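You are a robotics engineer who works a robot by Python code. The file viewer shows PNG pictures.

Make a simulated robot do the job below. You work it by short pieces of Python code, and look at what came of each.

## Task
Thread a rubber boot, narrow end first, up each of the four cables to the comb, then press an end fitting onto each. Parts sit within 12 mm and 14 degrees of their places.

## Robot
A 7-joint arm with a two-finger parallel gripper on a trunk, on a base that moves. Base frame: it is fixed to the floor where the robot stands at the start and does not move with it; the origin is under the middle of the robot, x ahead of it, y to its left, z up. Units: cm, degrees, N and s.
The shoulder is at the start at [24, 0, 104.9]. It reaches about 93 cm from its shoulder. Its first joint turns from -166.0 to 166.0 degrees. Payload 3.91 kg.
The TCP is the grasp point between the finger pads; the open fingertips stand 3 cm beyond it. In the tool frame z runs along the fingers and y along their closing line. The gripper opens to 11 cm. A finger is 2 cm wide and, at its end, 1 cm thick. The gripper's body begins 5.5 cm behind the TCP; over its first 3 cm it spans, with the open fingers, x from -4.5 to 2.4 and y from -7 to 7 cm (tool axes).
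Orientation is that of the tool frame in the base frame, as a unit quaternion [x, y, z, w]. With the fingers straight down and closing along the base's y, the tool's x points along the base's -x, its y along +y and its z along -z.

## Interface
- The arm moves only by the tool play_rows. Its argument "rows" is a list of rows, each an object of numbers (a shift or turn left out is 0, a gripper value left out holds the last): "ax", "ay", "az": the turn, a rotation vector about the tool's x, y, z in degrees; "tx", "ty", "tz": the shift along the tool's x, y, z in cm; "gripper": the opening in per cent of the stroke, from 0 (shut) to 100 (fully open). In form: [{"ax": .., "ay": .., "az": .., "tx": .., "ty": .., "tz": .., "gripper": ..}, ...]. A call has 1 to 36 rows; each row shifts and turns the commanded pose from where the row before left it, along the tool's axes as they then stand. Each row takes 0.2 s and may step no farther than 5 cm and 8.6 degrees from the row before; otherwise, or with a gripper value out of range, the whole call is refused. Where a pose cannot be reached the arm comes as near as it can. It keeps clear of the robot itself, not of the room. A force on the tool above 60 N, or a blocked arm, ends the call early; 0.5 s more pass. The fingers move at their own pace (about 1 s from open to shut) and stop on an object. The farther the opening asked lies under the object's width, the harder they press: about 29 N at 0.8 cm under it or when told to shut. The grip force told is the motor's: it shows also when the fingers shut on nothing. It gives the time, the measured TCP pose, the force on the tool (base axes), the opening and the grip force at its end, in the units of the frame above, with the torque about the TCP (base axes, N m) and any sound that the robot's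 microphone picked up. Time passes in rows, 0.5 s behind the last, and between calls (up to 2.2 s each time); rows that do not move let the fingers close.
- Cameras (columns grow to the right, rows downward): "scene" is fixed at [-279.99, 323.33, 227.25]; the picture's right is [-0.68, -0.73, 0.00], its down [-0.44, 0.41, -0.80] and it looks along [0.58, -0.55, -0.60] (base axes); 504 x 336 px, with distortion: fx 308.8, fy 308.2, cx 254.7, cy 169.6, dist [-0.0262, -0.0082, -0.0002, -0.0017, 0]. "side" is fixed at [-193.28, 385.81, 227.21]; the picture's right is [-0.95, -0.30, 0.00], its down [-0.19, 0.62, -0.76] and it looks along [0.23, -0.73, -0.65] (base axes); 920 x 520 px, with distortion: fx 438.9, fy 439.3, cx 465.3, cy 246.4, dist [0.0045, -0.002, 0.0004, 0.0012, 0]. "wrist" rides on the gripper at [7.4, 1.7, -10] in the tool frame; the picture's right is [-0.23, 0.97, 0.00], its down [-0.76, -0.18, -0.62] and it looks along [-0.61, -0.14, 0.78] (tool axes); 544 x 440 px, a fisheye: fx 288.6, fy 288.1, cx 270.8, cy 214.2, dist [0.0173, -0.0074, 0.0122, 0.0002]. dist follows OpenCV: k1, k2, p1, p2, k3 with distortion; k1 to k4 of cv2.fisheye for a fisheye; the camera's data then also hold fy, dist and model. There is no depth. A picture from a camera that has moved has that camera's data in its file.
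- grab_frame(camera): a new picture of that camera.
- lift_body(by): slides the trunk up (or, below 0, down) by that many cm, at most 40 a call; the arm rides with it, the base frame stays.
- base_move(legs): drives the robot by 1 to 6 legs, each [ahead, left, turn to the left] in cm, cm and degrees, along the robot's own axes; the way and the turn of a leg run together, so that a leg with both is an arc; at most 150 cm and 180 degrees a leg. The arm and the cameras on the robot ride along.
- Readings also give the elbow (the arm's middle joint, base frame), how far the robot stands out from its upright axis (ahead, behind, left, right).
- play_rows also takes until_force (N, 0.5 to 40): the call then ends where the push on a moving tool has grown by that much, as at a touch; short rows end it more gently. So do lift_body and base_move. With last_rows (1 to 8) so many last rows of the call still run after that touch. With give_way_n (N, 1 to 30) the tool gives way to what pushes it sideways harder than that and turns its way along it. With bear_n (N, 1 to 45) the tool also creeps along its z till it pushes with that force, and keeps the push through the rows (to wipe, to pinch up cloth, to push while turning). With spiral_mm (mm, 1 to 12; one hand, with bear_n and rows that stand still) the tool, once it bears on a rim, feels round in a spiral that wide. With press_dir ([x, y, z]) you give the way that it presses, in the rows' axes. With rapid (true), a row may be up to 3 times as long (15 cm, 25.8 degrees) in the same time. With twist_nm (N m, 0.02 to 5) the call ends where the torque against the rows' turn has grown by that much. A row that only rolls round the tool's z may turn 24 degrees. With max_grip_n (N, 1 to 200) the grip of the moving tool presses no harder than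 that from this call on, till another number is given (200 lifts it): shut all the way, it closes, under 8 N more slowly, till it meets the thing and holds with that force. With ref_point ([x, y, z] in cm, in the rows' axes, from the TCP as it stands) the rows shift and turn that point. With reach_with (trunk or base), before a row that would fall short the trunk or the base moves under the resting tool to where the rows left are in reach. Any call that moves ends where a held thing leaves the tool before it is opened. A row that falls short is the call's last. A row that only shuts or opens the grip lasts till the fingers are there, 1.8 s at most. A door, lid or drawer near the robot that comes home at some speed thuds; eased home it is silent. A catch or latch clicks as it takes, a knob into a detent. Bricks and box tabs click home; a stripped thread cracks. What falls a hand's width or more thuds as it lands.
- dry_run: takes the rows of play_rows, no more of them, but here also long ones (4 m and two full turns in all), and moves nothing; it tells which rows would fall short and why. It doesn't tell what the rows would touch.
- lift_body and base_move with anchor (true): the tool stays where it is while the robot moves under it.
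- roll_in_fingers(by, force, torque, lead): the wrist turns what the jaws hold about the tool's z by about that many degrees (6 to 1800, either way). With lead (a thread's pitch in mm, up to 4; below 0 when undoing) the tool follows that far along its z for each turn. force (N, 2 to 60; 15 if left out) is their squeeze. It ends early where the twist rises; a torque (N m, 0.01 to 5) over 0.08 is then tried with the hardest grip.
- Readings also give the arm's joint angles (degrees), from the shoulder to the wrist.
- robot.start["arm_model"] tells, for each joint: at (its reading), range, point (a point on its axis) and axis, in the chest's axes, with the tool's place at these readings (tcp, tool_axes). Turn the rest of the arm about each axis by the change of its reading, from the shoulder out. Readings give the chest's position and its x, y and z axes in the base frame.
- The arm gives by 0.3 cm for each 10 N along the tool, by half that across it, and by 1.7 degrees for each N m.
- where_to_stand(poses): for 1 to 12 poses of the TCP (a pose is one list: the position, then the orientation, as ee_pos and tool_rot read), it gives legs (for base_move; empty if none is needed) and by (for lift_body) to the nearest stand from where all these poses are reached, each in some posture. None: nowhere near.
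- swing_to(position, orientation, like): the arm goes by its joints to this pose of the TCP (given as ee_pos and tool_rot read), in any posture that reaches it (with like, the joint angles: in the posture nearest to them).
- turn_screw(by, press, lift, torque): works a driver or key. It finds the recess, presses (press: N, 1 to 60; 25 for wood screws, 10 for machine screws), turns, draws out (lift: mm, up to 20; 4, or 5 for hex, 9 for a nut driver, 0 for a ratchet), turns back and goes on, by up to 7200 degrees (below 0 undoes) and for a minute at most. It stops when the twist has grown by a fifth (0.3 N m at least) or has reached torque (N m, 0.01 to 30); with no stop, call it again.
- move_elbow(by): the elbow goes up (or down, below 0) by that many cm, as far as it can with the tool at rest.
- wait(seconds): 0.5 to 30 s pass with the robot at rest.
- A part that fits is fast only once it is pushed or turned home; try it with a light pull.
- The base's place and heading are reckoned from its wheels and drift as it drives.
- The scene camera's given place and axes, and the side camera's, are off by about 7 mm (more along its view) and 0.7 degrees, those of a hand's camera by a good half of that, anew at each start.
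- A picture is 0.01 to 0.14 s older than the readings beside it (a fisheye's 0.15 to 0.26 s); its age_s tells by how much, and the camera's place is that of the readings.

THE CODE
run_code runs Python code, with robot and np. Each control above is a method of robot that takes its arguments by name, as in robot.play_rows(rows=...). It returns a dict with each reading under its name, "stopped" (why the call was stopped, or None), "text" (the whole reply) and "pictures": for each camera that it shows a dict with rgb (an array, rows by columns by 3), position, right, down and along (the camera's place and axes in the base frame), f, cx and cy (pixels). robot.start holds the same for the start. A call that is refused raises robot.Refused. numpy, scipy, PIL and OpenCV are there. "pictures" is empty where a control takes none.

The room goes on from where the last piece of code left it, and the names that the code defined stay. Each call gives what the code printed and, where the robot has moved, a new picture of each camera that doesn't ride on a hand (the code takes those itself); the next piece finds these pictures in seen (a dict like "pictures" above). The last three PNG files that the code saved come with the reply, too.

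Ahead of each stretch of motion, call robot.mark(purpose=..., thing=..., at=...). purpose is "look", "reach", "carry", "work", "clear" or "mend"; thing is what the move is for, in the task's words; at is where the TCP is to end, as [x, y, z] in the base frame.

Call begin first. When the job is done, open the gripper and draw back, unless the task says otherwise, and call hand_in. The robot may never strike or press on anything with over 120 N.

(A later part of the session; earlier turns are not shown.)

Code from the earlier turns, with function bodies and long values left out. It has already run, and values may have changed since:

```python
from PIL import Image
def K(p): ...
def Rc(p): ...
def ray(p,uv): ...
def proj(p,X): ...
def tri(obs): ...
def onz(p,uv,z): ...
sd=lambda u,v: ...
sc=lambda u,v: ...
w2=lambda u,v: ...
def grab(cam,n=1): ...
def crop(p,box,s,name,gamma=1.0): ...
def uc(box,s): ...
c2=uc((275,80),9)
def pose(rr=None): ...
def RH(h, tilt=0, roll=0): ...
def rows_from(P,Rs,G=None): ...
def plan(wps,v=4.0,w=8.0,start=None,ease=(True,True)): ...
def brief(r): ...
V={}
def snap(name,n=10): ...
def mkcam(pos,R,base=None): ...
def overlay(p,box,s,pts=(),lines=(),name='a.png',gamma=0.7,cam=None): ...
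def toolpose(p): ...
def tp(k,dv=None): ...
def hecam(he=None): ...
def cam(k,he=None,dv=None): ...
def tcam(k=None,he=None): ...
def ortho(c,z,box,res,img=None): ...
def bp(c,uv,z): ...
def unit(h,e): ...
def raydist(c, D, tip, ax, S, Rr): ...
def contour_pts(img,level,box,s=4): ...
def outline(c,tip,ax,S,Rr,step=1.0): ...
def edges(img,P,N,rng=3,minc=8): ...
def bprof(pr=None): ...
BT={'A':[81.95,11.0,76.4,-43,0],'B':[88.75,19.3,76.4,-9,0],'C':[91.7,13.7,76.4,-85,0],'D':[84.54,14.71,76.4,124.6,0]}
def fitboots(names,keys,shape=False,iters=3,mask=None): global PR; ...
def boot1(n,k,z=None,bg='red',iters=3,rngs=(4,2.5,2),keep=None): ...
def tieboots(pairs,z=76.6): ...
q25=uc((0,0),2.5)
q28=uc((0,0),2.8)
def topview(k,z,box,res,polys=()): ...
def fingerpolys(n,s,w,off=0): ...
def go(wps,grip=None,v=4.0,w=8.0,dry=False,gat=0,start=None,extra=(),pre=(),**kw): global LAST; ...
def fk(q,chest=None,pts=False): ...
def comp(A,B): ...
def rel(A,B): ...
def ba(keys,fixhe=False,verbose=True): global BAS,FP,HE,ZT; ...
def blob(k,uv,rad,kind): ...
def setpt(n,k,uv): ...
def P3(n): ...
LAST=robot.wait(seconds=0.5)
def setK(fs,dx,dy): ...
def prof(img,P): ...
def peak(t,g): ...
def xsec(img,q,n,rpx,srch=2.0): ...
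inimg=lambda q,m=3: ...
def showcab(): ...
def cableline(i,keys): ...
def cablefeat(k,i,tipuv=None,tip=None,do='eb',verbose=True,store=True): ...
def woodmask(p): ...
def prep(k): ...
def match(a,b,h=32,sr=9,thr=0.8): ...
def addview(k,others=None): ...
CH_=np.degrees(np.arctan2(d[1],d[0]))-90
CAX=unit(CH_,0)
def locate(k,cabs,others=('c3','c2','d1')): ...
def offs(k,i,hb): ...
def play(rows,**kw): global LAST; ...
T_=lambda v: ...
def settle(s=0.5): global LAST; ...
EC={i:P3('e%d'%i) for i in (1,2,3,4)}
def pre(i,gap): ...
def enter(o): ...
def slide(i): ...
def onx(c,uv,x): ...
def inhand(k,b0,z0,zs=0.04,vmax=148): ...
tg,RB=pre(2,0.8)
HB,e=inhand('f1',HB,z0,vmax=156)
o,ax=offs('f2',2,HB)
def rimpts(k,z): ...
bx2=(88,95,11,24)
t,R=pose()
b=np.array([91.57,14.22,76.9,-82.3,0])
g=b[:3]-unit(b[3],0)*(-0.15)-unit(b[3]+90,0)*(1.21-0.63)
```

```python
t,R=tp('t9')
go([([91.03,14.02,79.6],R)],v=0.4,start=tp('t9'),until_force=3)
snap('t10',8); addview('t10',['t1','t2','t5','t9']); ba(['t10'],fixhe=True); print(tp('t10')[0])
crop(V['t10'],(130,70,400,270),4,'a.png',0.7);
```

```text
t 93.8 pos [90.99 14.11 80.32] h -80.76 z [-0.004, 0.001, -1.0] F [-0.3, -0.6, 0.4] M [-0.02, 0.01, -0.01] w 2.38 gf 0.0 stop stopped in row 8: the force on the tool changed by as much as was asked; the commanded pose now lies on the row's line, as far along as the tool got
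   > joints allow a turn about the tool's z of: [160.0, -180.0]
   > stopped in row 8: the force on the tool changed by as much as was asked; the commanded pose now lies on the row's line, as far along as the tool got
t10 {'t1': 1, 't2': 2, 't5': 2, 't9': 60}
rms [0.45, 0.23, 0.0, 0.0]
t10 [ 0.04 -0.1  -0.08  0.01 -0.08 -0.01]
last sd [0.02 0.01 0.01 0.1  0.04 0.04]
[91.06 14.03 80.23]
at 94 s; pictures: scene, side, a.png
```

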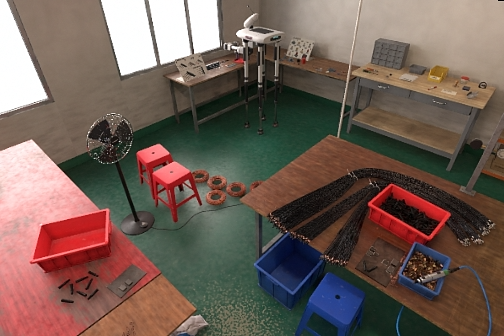

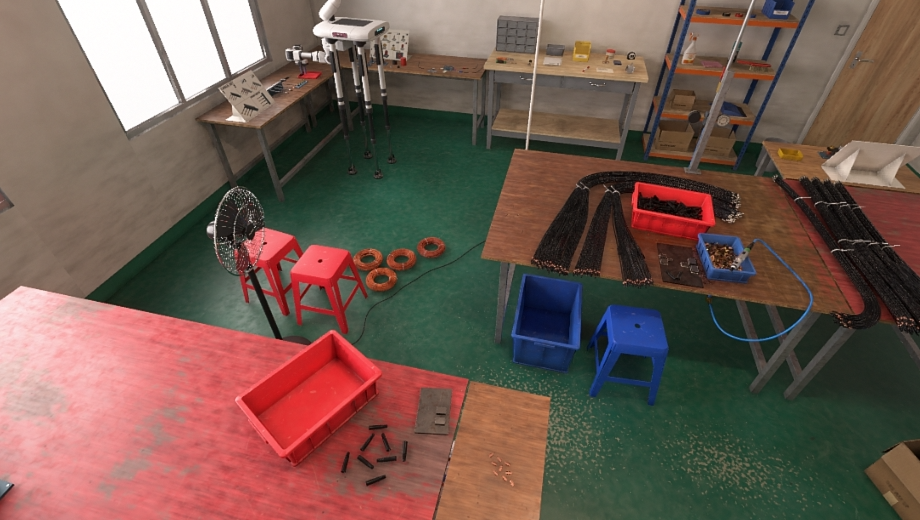

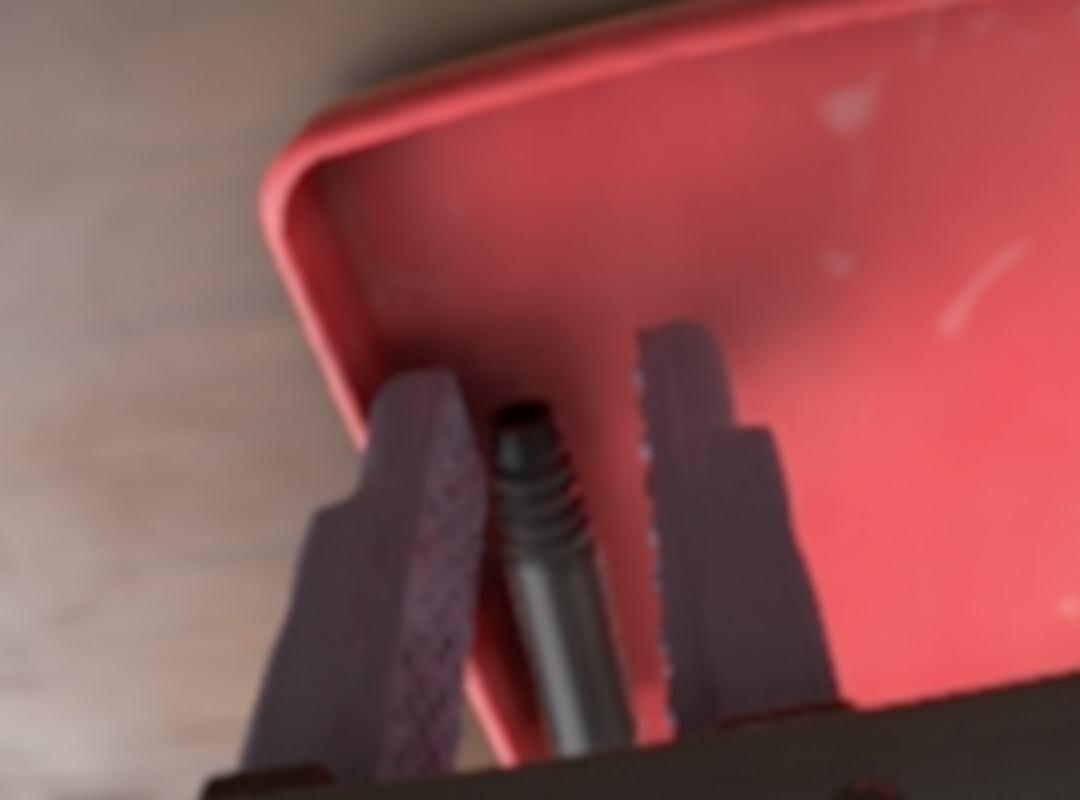

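```python
robot.mark(purpose='work',thing='rubber boot off the tray wall',at=[89.2,13.7,79.6])
play([T_([0,.13,.03]),T_([0,.06,.2]),T_([0,.1,.2]),T_([0,.2,.15]),T_([-.05,.3,.05])]+[T_([-.08,.3,0])]*3+[T_([0,.2,0]),T_([0,.1,0]),{},{}],until_force=4)
snap('t11',8); addview('t11',['t1','t2','t5','t9']); ba(['t11'],fixhe=True); print(tp('t11')[0])
crop(V['t11'],(100,50,430,280),4,'a.png',0.7);
```

```text
t 96.3 pos [88.98 14.05 79.69] h -80.76 z [-0.004, 0.001, -1.0] F [0.0, 0.1, -0.5] M [-0.01, -0.02, -0.02] w 2.38 gf 0.1 stop None
   > mean force: [-0.06, -0.04, 0.07]
   > joints allow a turn about the tool's z of: [160.0, -180.0]
t11 {'t1': 7, 't2': 6, 't5': 7, 't9': 51}
rms [0.45, 0.31, 0.0, 0.0]
t11 [ 0.03 -0.09 -0.09 -0.03 -0.07 -0.01]
last sd [0.02 0.01 0.01 0.1  0.06 0.04]
[89.03 14.04 79.59]
at 96 s; pictures: scene, side, a.png
```

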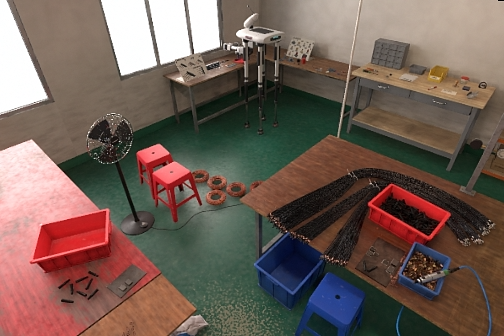

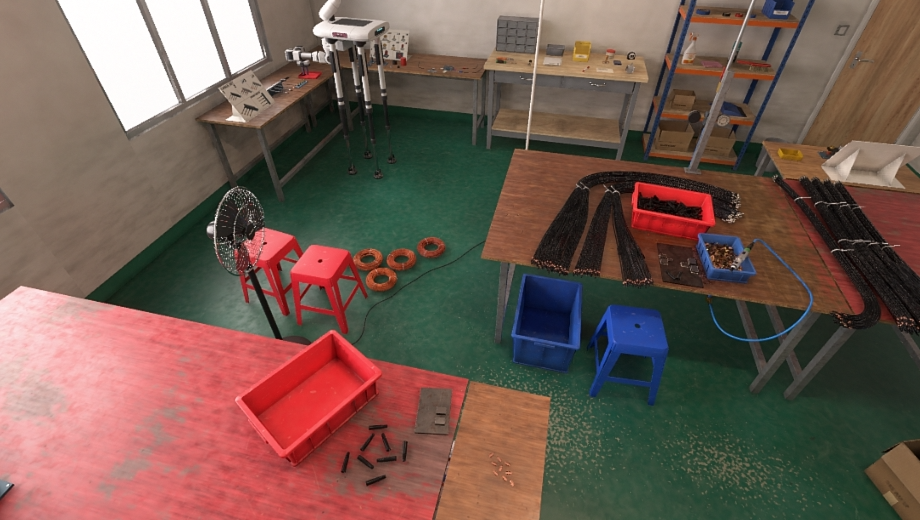

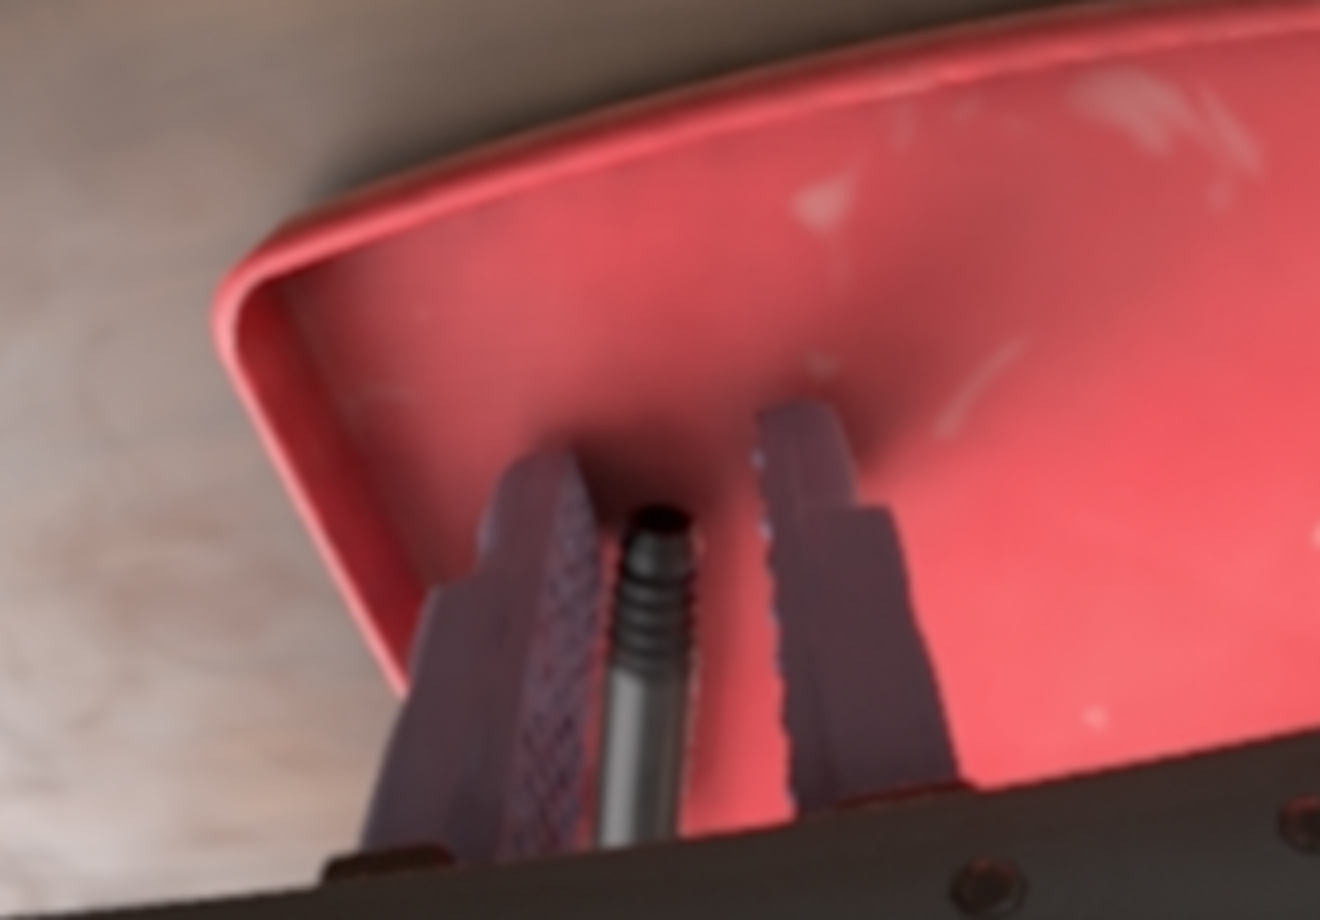

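```python
u4=uc((100,50),4); c=cam('t11')
A=onz(c,u4(659,523),76.88);B=onz(c,u4(638,820),76.92); d=A-B; h=np.degrees(np.arctan2(d[1],d[0])); print(A,B,h)
BT['C']=np.r_[A,h,0]; b=boot1('C','t11',76.9)[0]; print(b)
wall=lambda X:(93.6-(X[1]-14)*0.2125-X[0])*0.978
for s in(3,3.5,4.2): print(s,min(wall(X) for P in fingerpolys('C',s,2.38) for X in P))
Image.fromarray(np.hstack([topview(k,78.1,(84,96,6,24),0.03,fingerpolys('C',3.3,2.38)) for k in('t9','t11')])).save('a.png')
```

```text
[89.3  14.38 76.88] [90.1  20.22 76.92] -97.8166153818535
[ 89.28  14.13  76.9  -97.98   0.  ]
3 0.7083028818896193
3.5 0.5388504841404418
4.2 0.30161712729159595
at 96 s; pictures: a.png
```

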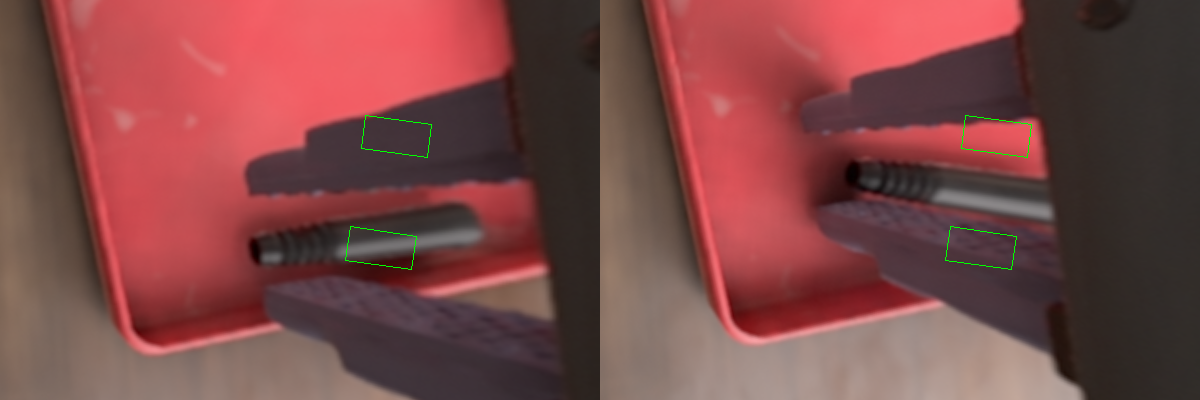

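```python
b=np.array([89.29,14.25,76.9,-97.9,0]); u=unit(b[3],0); l=unit(b[3]+90,0)
g=b[:3]-u*3.0-l*0.08; g[2]=79.42; g1=b[:3]-u*0.5; g1[2]=79.55
robot.mark(purpose='reach',thing='rubber boot',at=g.tolist())
go([(g1,RH(-95)),(g,RH(b[3]))],v=0.6,w=5,start=tp('t11'),until_force=4)
snap('t12',6); print(boot1('C','t12',76.9)[0])
if not LAST['stopped']: play([{'gripper':0},{'gripper':0},{}])
snap('t13',10); addview('t13',['t1','t2','t5','t9','t11']); ba(['t13'],fixhe=True); t,R=tp('t13'); print(t)
Image.fromarray(np.hstack([crop(V[k],(205,85,335,255),4,None,0.7) for k in('t12','t13','t8')])).save('a.png')
z0=R.inv().apply(np.r_[b[:2],76.9]-t)[2]; HB,e=inhand('t13',[2.9,0,z0,0,0],z0,vmax=156); print(HB,e)
tg,RB=pre(1,0.8)
way=[(t+[-0.5,0,4.5],RH(-95)),([75,37,87],RH(-35)),(tg+[0.5,-3.5,0.8],RH(0)),(tg,RB)]
go(way,dry=True)
```

```text
t 98.6 pos [89.62 17.22 79.47] h -97.87 z [0.004, -0.005, -1.0] F [0.4, 0.0, -0.1] M [-0.03, -0.01, 0.04] w 2.38 gf 0.1 stop None
   > joints allow a turn about the tool's z of: [140.0, -200.0]
[ 89.2   14.39  77.25 -98.89   0.  ]
t 99.9 pos [89.62 17.23 79.46] h -97.87 z [0.003, -0.003, -1.0] F [-0.2, -0.4, 0.6] M [0.04, 0.0, 0.01] w 1.32 gf 19.5 stop None
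   > mean force: [0.16, 0.01, 0.09]
   > joints allow a turn about the tool's z of: [140.0, -200.0]
t13 {'t1': 1, 't2': 3, 't5': 4, 't9': 23, 't11': 26}
rms [0.18, 0.27, 0.0, 0.0]
t13 [-0.01 -0.02 -0.04  0.    0.01  0.09]
last sd [0.03 0.02 0.03 0.12 0.13 0.11]
[89.54 17.26 79.42]
[ 2.92 -0.07  2.53  0.32  0.  ] 0.36
16 every row is in reach
at 100 s; pictures: scene, side, a.png
```

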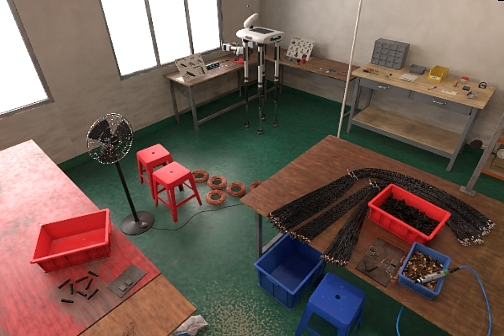

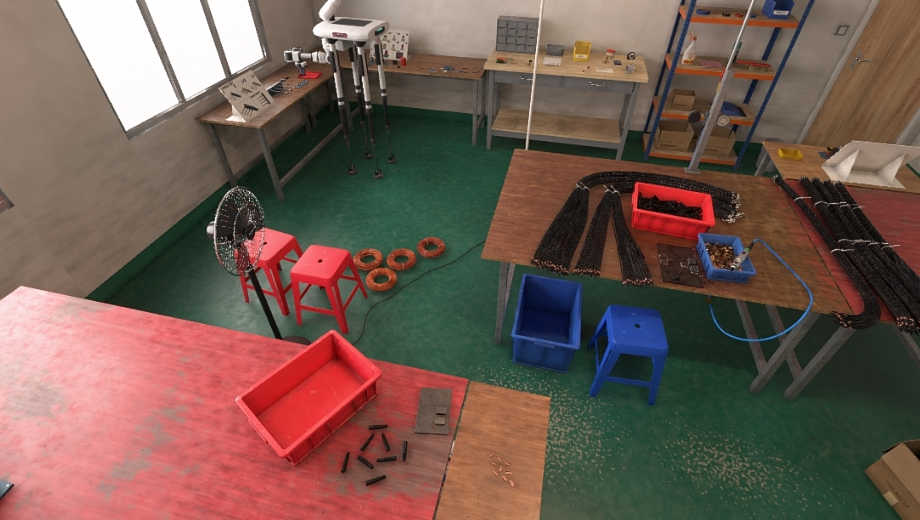

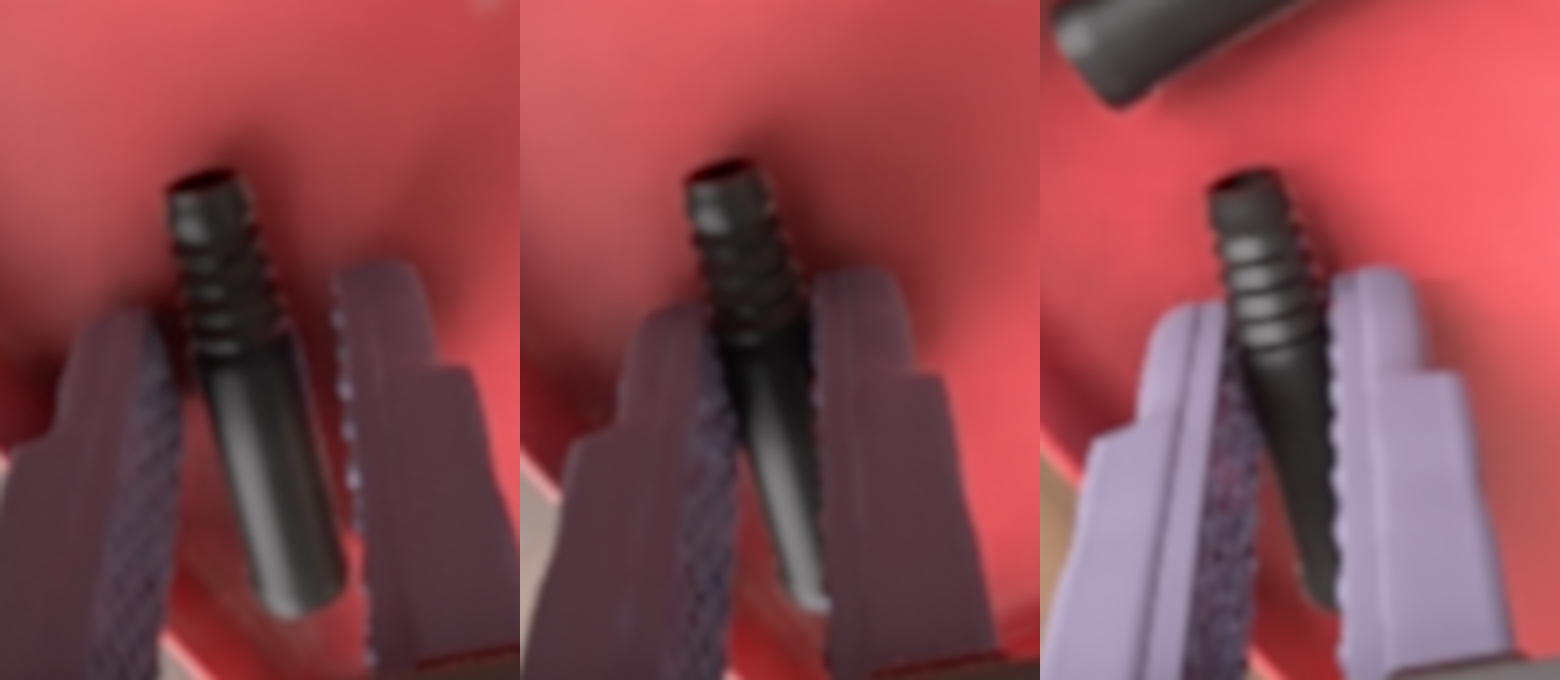

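```python
robot.mark(purpose='carry',thing='rubber boot',at=tg.tolist())
go(way,start=tp('t13'),extra=[{}]*5)
snap('g1',12); locate('g1',[1],others=('c3','c2','e1','f1','c1')); HB,e=inhand('g1',HB,z0,vmax=156); print(HB,e,inhand('g1',HB,z0,zs=3,vmax=154)); o,ax=offs('g1',1,HB)
crop(V['g1'],(0,0,544,250),2.5,'a.png',0.6)
Image.fromarray(np.hstack([crop(V[k],(225,110,305,250),6,None,0.6) for k in('f1','g1')])).save('b.png')
```

```text
t 104.2 pos [64.46 53.43 84.62] h 4.47 z [0.0, -0.004, -1.0] F [0.0, 0.5, -0.3] M [0.0, 0.02, -0.02] w 1.32 gf 19.2 stop None
   > mean force: [0.08, 0.04, -0.31]
   > joints allow a turn about the tool's z of: [210.0, -120.0]
g1 {'c3': 49, 'c2': 39, 'e1': 50, 'f1': 74, 'c1': 46}
g1 1 dia 0.600 [0.04 0.04] {'e': -0.01, 'b': 2.79}
rms [0.3, 0.24, 0.21, 0.0]
g1 [ 0.01  0.04 -0.06  0.09  0.06 -0.05]
last sd [0.01 0.01 0.01 0.02 0.07 0.03]
[ 2.93 -0.06  2.52 -1.72  0.  ] 0.63 (array([ 3.19,  0.06,  1.76, -1.1 ,  0.  ]), 0.42)
direct [ 0.92 -0.07  0.05]
tip rel. mouth [ 0.94 -0.07  0.05] axis in tool [1.0, -0.002, -0.002]
at 104 s; pictures: scene, side, a.png, b.png
```

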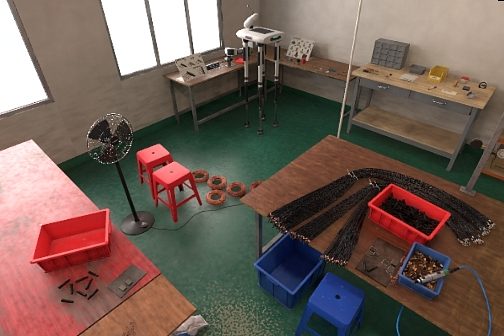

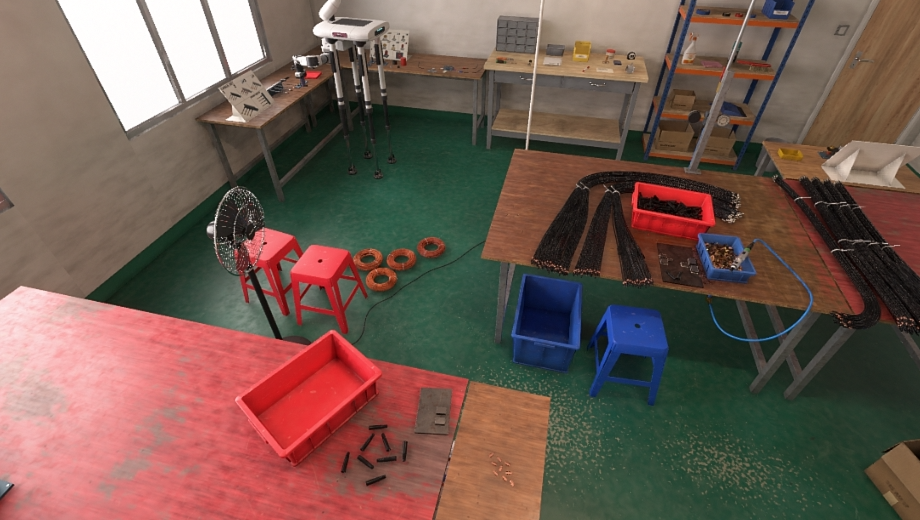

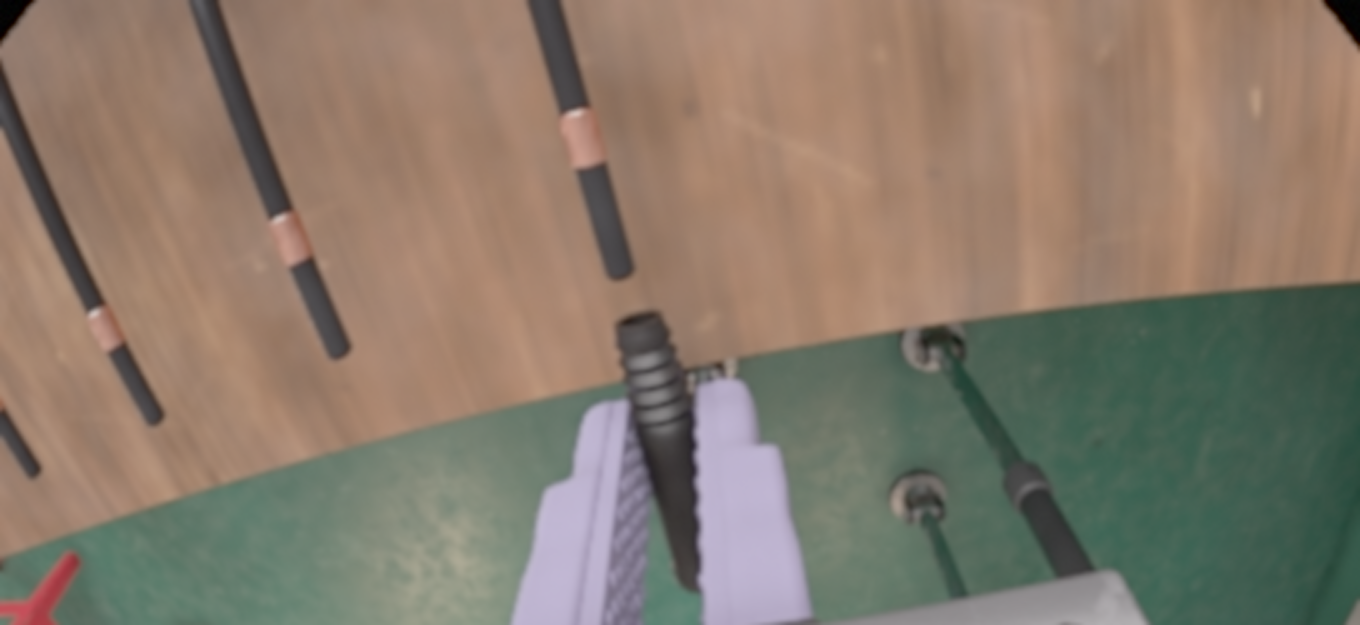

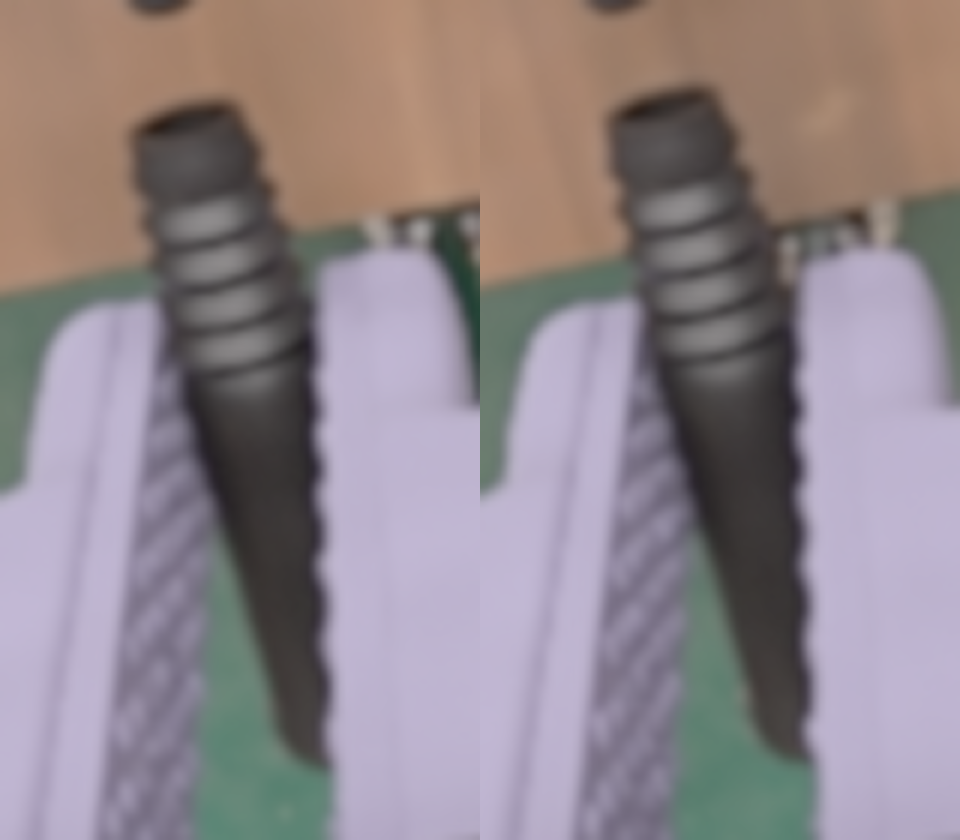

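```python
HB,e=inhand('g1',HB,2.47,vmax=152); o,ax=offs('g1',1,HB)
robot.mark(purpose='work',thing='rubber boot onto the cable',at=(tg+CAX*20.8).tolist())
play([T_([.25,o[1]*.9,o[2]*.8]),T_([.3,0,0])]+[{}]*5)
snap('g2',12); locate('g2',[1],others=('c3','c2','e1','f1','c1')); o,ax=offs('g2',1,HB)
if np.hypot(o[1],o[2])<0.13:
    dep=enter(o); print(dep)
snap('g3',6); crop(V['g3'],(150,20,420,240),3,'a.png',0.6);
```

```text
direct [ 0.91 -0.08  0.11]
tip rel. mouth [ 0.92 -0.08  0.11] axis in tool [1.0, -0.002, -0.002]
t 105.7 pos [64.96 53.58 84.33] h 4.47 z [0.0, -0.004, -1.0] F [0.0, 0.1, -0.5] M [0.0, -0.04, 0.0] w 1.32 gf 19.4 stop None
   > mean force: [0.3, -0.1, -0.08]
   > joints allow a turn about the tool's z of: [210.0, -120.0]
g2 {'c3': 48, 'c2': 41, 'e1': 47, 'f1': 73, 'c1': 48}
g2 1 dia 0.597 [0.05 0.04] {'e': -0.0, 'b': 2.78}
rms [0.21, 0.24, 0.21, 0.0]
g2 [ 0.03  0.01  0.02  0.09  0.01 -0.11]
last sd [0.01 0.01 0.01 0.03 0.07 0.03]
direct [0.38 0.01 0.05]
tip rel. mouth [0.38 0.   0.05] axis in tool [1.0, -0.002, -0.001]
t 107.4 pos [66.64 53.55 84.45] h 4.47 z [0.0, -0.004, -1.0] F [0.2, -0.2, 0.3] M [0.0, 0.01, -0.01] w 1.32 gf 19.5 stop None
   > joints allow a turn about the tool's z of: [210.0, -120.0]
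1.25
at 107 s; pictures: scene, side, a.png
```

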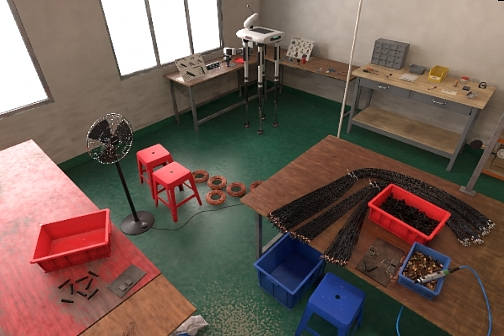

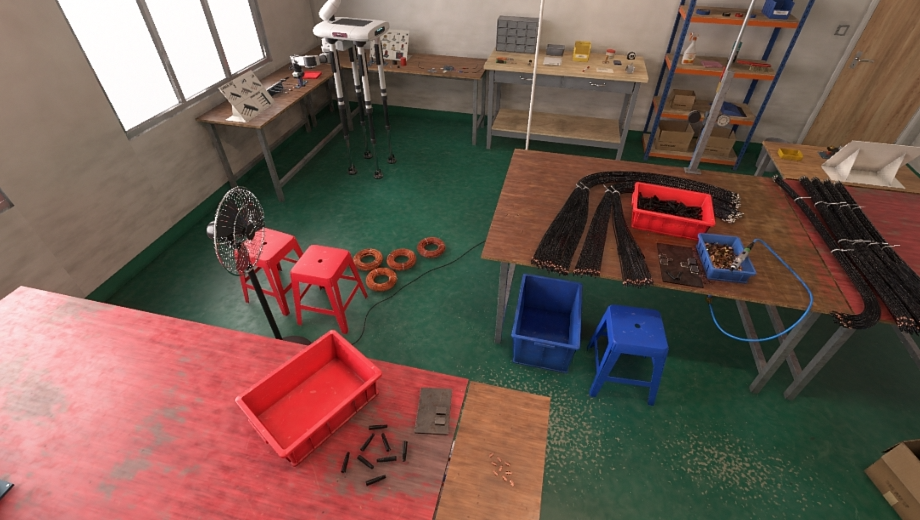

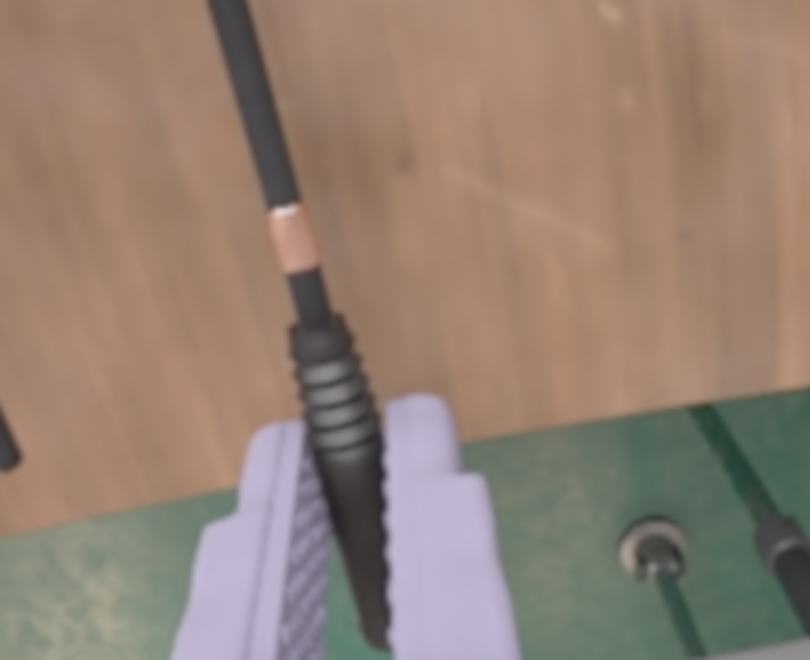

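```python
slide(1)
robot.mark(purpose='clear',thing='rubber boot',at=[85,54.8,88])
if LAST['ee_pos'][0]>85: play([{'gripper':22},{'gripper':22}])
snap('g4',24); crop(V['g4'],(0,0,544,260),2.5,'a.png',0.6)
crop(V['g4'],(380,150,544,240),9,'b.png',0.7);
```

```text
t 113.9 pos [81.33 55.01 84.48] h 4.47 z [0.0, -0.004, -1.0] F [-1.2, -0.5, 0.4] M [0.0, -0.02, 0.01] w 1.32 gf 19.6 stop None
   > joints allow a turn about the tool's z of: [210.0, -130.0]
left [3.94 0.13 0.02]
t 116.9 pos [85.41 55.14 84.45] h 4.47 z [-0.002, -0.004, -1.0] F [-1.2, -0.5, -0.3] M [-0.03, 0.03, -0.05] w 1.32 gf 19.2 stop stopped in row 13: the force on the tool changed by as much as was asked; the commanded pose now lies on the row's line, as far along as the tool got
   > joints allow a turn about the tool's z of: [210.0, -140.0]
   > stopped in row 13: the force on the tool changed by as much as was asked; the commanded pose now lies on the row's line, as far along as the tool got
t 117.9 pos [85.24 55.26 84.42] h 4.93 z [-0.002, -0.004, -1.0] F [0.8, 0.4, -0.3] M [-0.01, 0.02, 0.02] w 2.43 gf 0.2 stop None
   > mean force: [-0.23, -0.08, -0.47]
   > joints allow a turn about the tool's z of: [210.0, -140.0]
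at 118 s; pictures: scene, side, a.png, b.png
```

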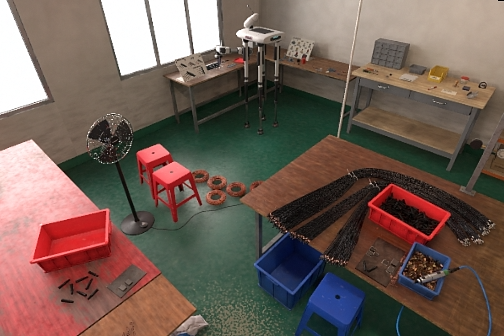

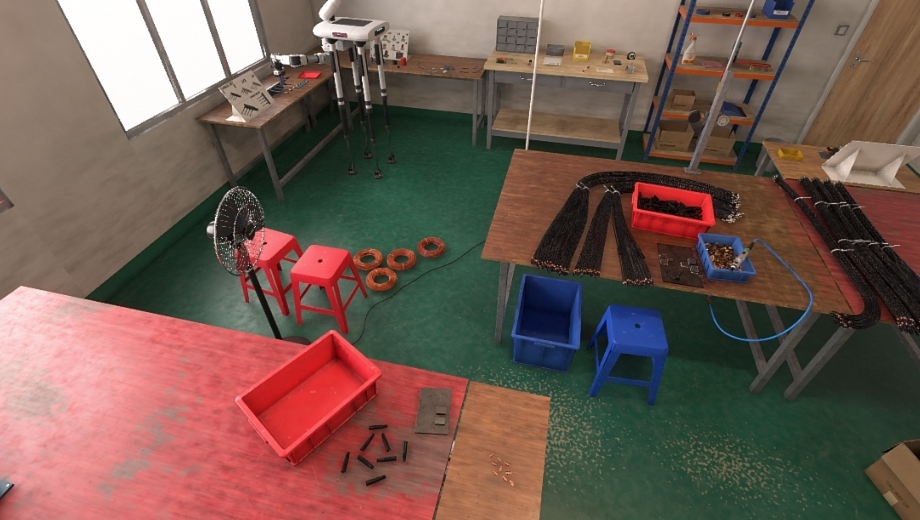

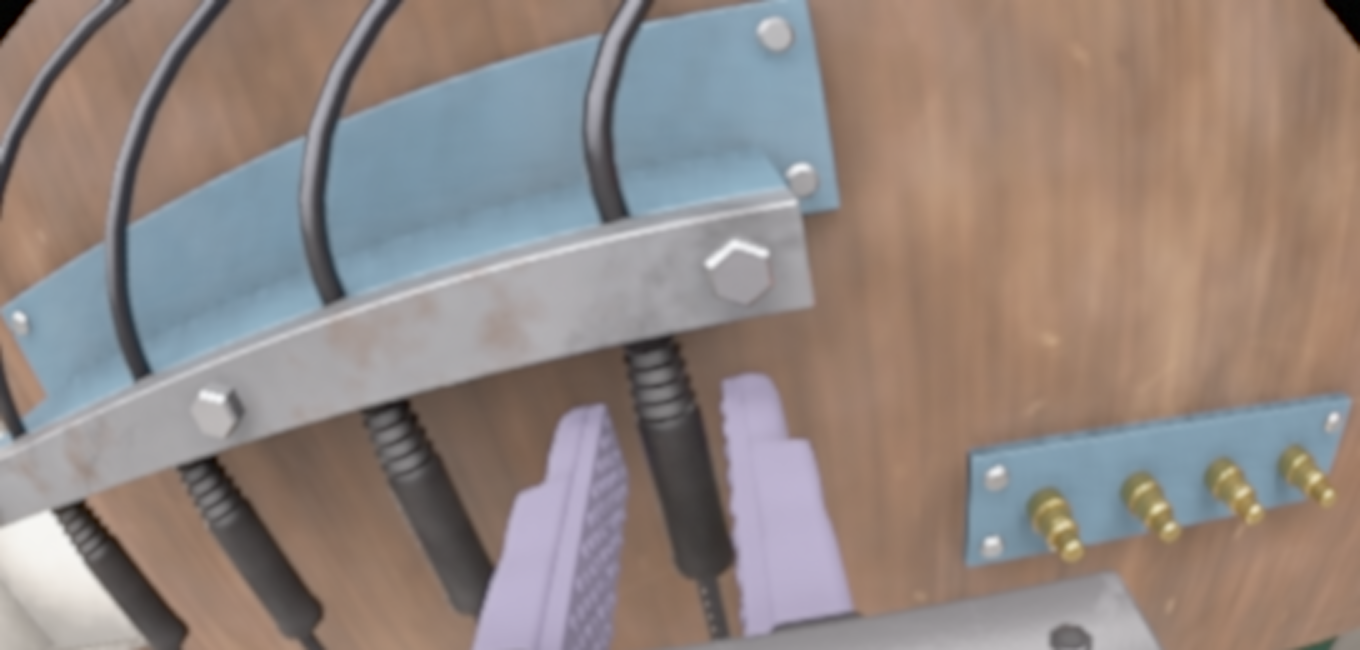

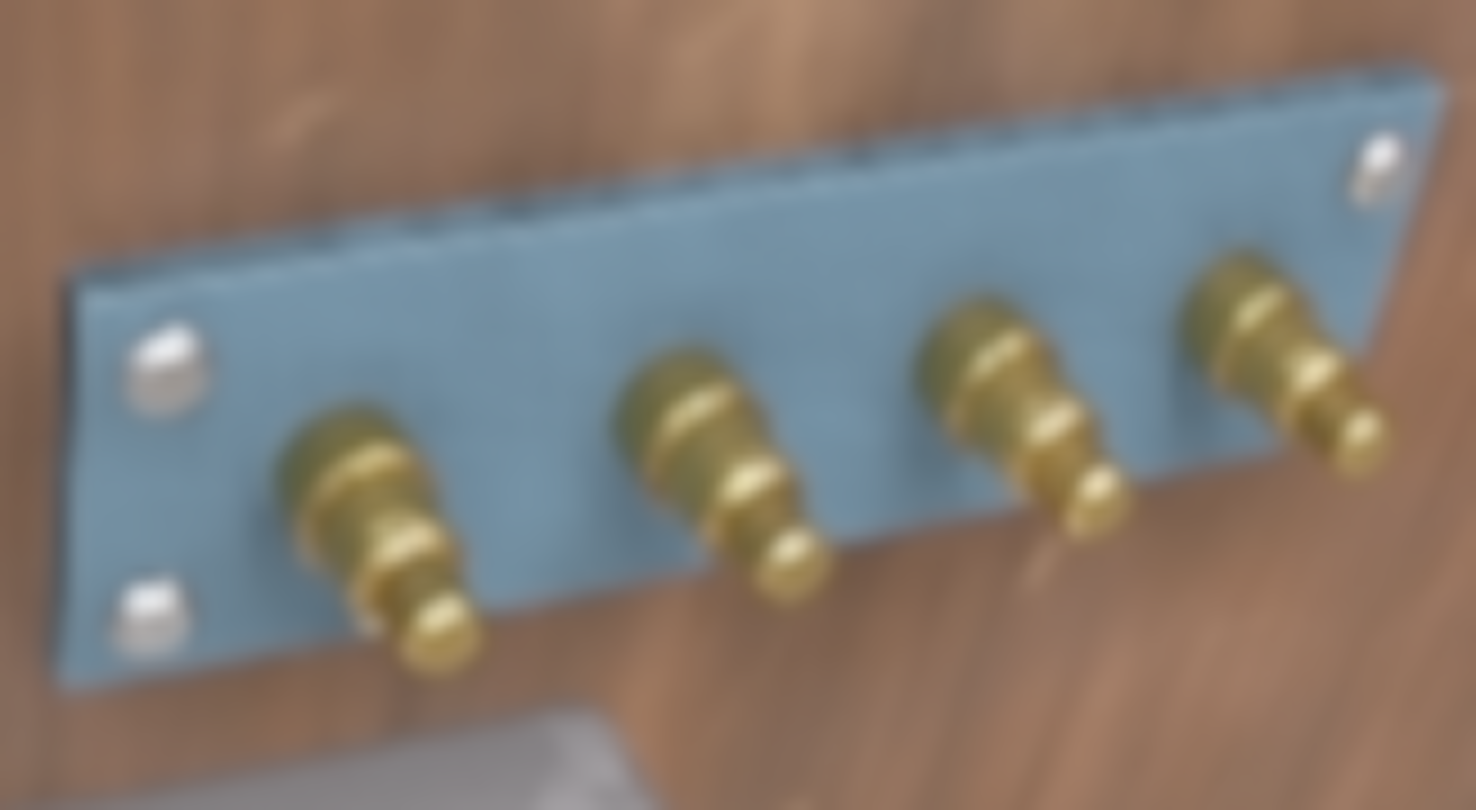

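```python
for k in('g4','d7','f4'): addview(k,['w2','c1','c2','t1','g4']); ba([k],fixhe=True)
u9=uc((380,150),9)
tops={1:[('w2',c2(287,522)),('c1',q28(610,165)),('g4',u9(1360,445))],2:[('w2',c2(535,462)),('c1',q28(733,222)),('g4',u9(1097,508))],3:[('w2',c2(780,404)),('c1',q28(851,283)),('g4',u9(794,570)),('d7',q25(1315,279))],4:[('w2',c2(1017,352)),('c1',q28(958,345)),('g4',u9(441,640)),('d7',q25(1245,294))]}
FT={}
for i,o in tops.items():
    X,e=tri([(cam(k),uv) for k,uv in o]); FT[i]=X; print(i,X,np.abs(e).max())
print('plate',tri([(cam('c1'),q28(970,409)),(cam('g4'),u9(76,298))]),tri([(cam('c1'),q28(1046,303)),(cam('g4'),u9(58,695))]))
def rings(base,ax,S,Rr):
    a=np.cross(ax,[0.3,1,0.1]);a/=np.linalg.norm(a);b=np.cross(ax,a); th=np.linspace(0,2*np.pi,40)[:,None]
    return [base+ax*s+r*(np.cos(th)*a+np.sin(th)*b) for s,r in zip(S,Rr)]
FS=[0,0.7,0.9,2.0,2.6,3.1];FR=[.75,.75,.57,.55,.38,.38]
L=sum([rings(np.r_[FT[i][:2],76.3],np.array([0,0,1.]),FS,FR) for i in(2,4)],[])
overlay(V['g4'],np.array((380,150,544,240)),9,lines=L,cam=cam('g4'),name='a.png')
for i,ks in {4:[('e1',(323,290)),('f1',(155,421))],3:[('f1',(343,354)),('g1',(155,420))]}.items():
    o=[(k,cablefeat(k,i,q25(*uv),store=False,verbose=False)) for k,uv in ks]
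    for n in 'eb': print(i,n,tri([(cam(k),f[n]) for k,f in o]),EC[i])
```

```text
g4 {'w2': 22, 'c1': 27, 'c2': 11, 't1': 19}
rms [0.26, 0.34, 0.0, 0.0]
g4 [ 0.05 -0.02  0.02  0.1   0.03 -0.02]
last sd [0.03 0.02 0.02 0.04 0.1  0.07]
d7 {'w2': 79, 'c1': 82, 'c2': 26, 't1': 12, 'g4': 44}
rms [0.3, 0.31, 0.0, 0.0]
d7 [ 0.01  0.07  0.01  0.11  0.03 -0.02]
last sd [0.03 0.01 0.03 0.05 0.06 0.04]
f4 {'w2': 25, 'c1': 33, 'c2': 8, 't1': 12, 'g4': 58}
rms [0.25, 0.31, 0.0, 0.0]
f4 [ 0.01  0.04  0.02  0.1   0.03 -0.05]
last sd [0.02 0.01 0.01 0.04 0.06 0.05]
1 [78.94 31.86 79.09] 1.0
2 [78.64 35.66 79.15] 0.8
3 [78.4  39.48 79.04] 1.0
4 [78.13 43.28 79.07] 1.1
plate (array([80.24, 46.25, 76.4 ]), [array([ 0., -0.]), array([ 0., -0.])]) (array([75.56, 45.9 , 76.53]), [array([0.6, 0. ]), array([ 0.4, -0.5])])
4 e (array([66.82, 72.17, 81.97]), [array([0., 0.]), array([-0., -0.])]) [66.84 71.91 81.9 ]
4 b (array([69.62, 72.35, 81.96]), [array([0., 0.]), array([-0., -0.])]) [66.84 71.91 81.9 ]
3 e (array([67.29, 66.18, 81.9 ]), [array([0., 0.]), array([-0., -0.])]) [67.32 65.9  81.94]
3 b (array([70.09, 66.35, 81.92]), [array([-0., -0.]), array([0., 0.])]) [67.32 65.9  81.94]
at 118 s; pictures: a.png
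```

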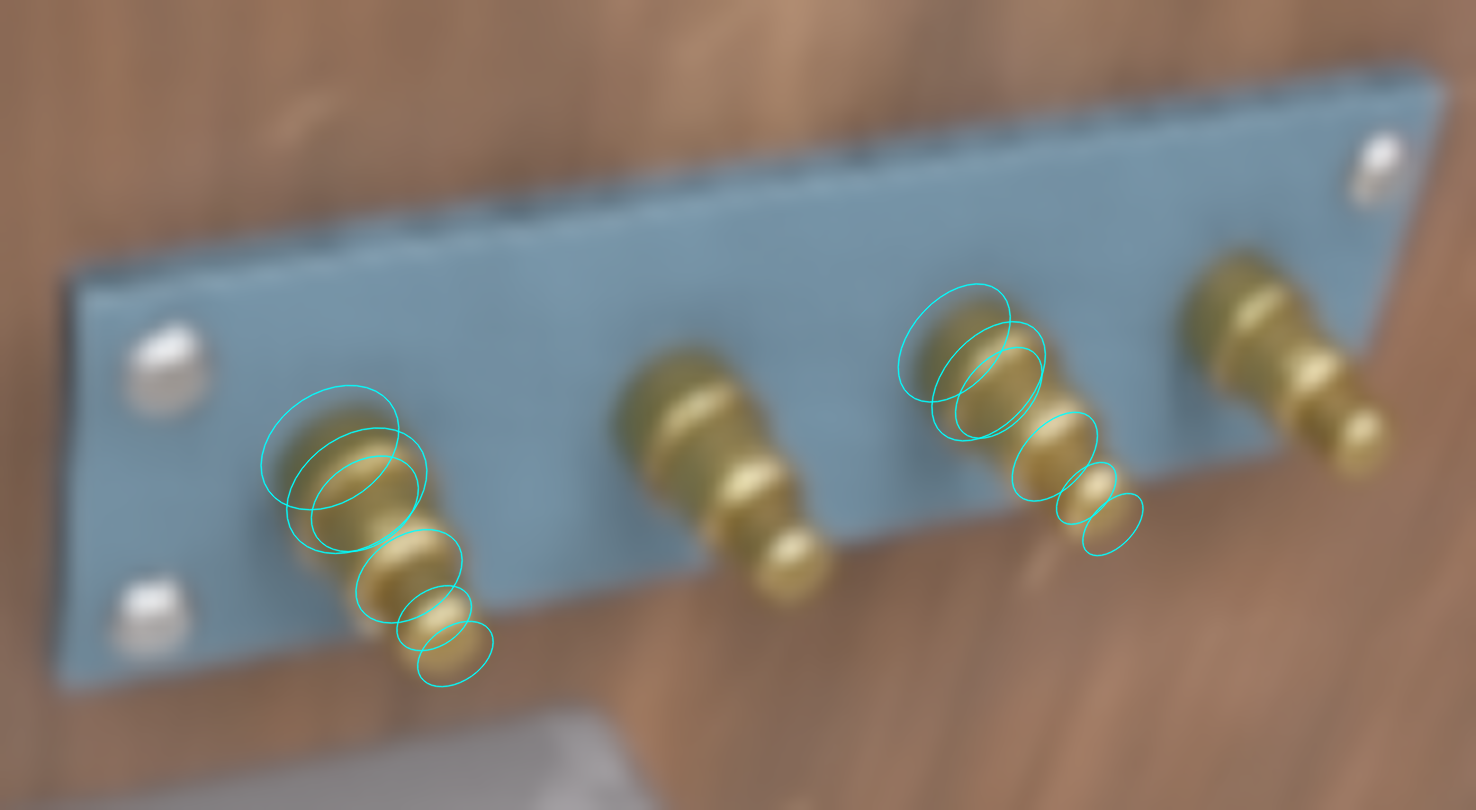

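```python
RI=RH(CH_,90); print(RI.as_matrix())
ps=[np.r_[FT[i][:2],80.4,RH(CH_).as_quat()] for i in(1,4)]+[np.r_[EC[i]-CAX*s,RI.as_quat()] for i in(1,4) for s in(6.5,2)]
print(robot.where_to_stand(poses=[q.tolist() for q in ps]))
print(LAST['text'])
t,R=pose()
for dx in(0,12,18,24):
    D=np.array([dx,0,0.])
    for i,f in((4,4),(1,1)):
        print(dx,i,end=' ')
        go([(t+[0,0,4],R),(np.r_[FT[f][:2],84]+D,R),(np.array([70,45,88])+D,RH(CH_,45)),(EC[i]-CAX*6.5+D,RI),(EC[i]-CAX*2+D,RI)],dry=True)
```

```text
[[ 0.    0.08  1.  ]
 [ 0.   -1.    0.08]
 [ 1.    0.   -0.  ]]
{'stopped': None, 'text': 'legs: [[0.0, -15.0, 0.0]]\nby: -10.0', 'legs': [[0.0, -15.0, 0.0]], 'by': -10.0, 'pictures': {}}
time: 117.9
ee_pos: [85.24, 55.26, 84.42]
tool_rot: [0.999, 0.043, -0.001, 0.002]
force: [0.8, 0.4, -0.3]
mean force: [-0.23, -0.08, -0.47]
moment: [-0.01, 0.02, 0.02]
width: 2.43
gripper_force: 0.2
joint angles: [-73.6, 99.3, 96.7, 107.4, 82.8, 80.9, -37.6]
elbow: [53.25, 71.53, 110.33]
joints allow a turn about the tool's z of: [210.0, -140.0]
trunk travel left (down, up): [-56.4, 11.9]
robot x, y, heading: [16.01, 38.56, -0.4]
stands out: [79.4, 34.0, 40.4, 34.0]
chest position: [30.0, 38.52, 104.87]
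chest axes: [[1.0, -0.0013, 0.0], [0.0013, 1.0, 0.0], [0.0, 0.0, 1.0]]
0 4 21 would fall short: row 9, 10, 11, 12, 13, 14, 15, 16, 17, 18, 19 (row 9: joint 4 at its end (1 is at the shoulder); short by 1.5 cm and 7.0 degrees; the last pose is in reach with the trunk moved by -5.0 cm; with reach_with the robot looks for a place from which the rows are in reach)
0 1 22 would fall short: row 12, 13, 14, 15, 16, 17, 18, 19, 20 (row 12: joint 4 at its end (1 is at the shoulder); short by 3.0 cm and 6.0 degrees; no clear posture reaches the last pose from here; it does with the base -14.1 cm ahead and 14.1 to the left; it does with the tool turned by [2.0, -21.0, 21.0] degrees about the base axes; with reach_with the robot looks for a place from which the rows are in reach)
12 4 21 would fall short: row 12, 13, 14, 15, 16, 17, 18 (row 12: joint 4 at its end (1 is at the shoulder); short by 1.9 cm and 5.0 degrees; another posture of the arm reaches the last pose; with reach_with the robot looks for a place from which the rows are in reach)
12 1 22 would fall short: row 15, 16, 17, 18, 19, 20 (row 15: joint 4 at its end (1 is at the shoulder); short by 1.4 cm and 4.0 degrees; another posture of the arm reaches the last pose; with reach_with the robot looks for a place from which the rows are in reach)
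18 4 22 would fall short: row 17, 18, 19, 20 (row 17: the arm would meet the robot's body; short by 1.8 cm and 2.0 degrees; another posture of the arm reaches the last pose; with reach_with the robot looks for a place from which the rows are in reach)
18 1 22 would fall short: row 18, 19, 20 (row 18: the arm would meet the robot's body; short by 1.5 cm and 4.0 degrees; another posture of the arm reaches the last pose; with reach_with the robot looks for a place from which the rows are in reach)
24 4 23 would fall short: row 20, 21 (row 20: the arm would meet the robot's body; short by 1.6 cm and 2.0 degrees; another posture of the arm reaches the last pose; with reach_with the robot looks for a place from which the rows are in reach)
24 1 23 would fall short: row 18, 19, 20, 21, 22, 23 (row 18: joint 5 at its end (1 is at the shoulder); short by 1.6 cm and 4.0 degrees; another posture of the arm reaches the last pose; with reach_with the robot looks for a place from which the rows are in reach)
at 118 s; pictures: scene, side
```

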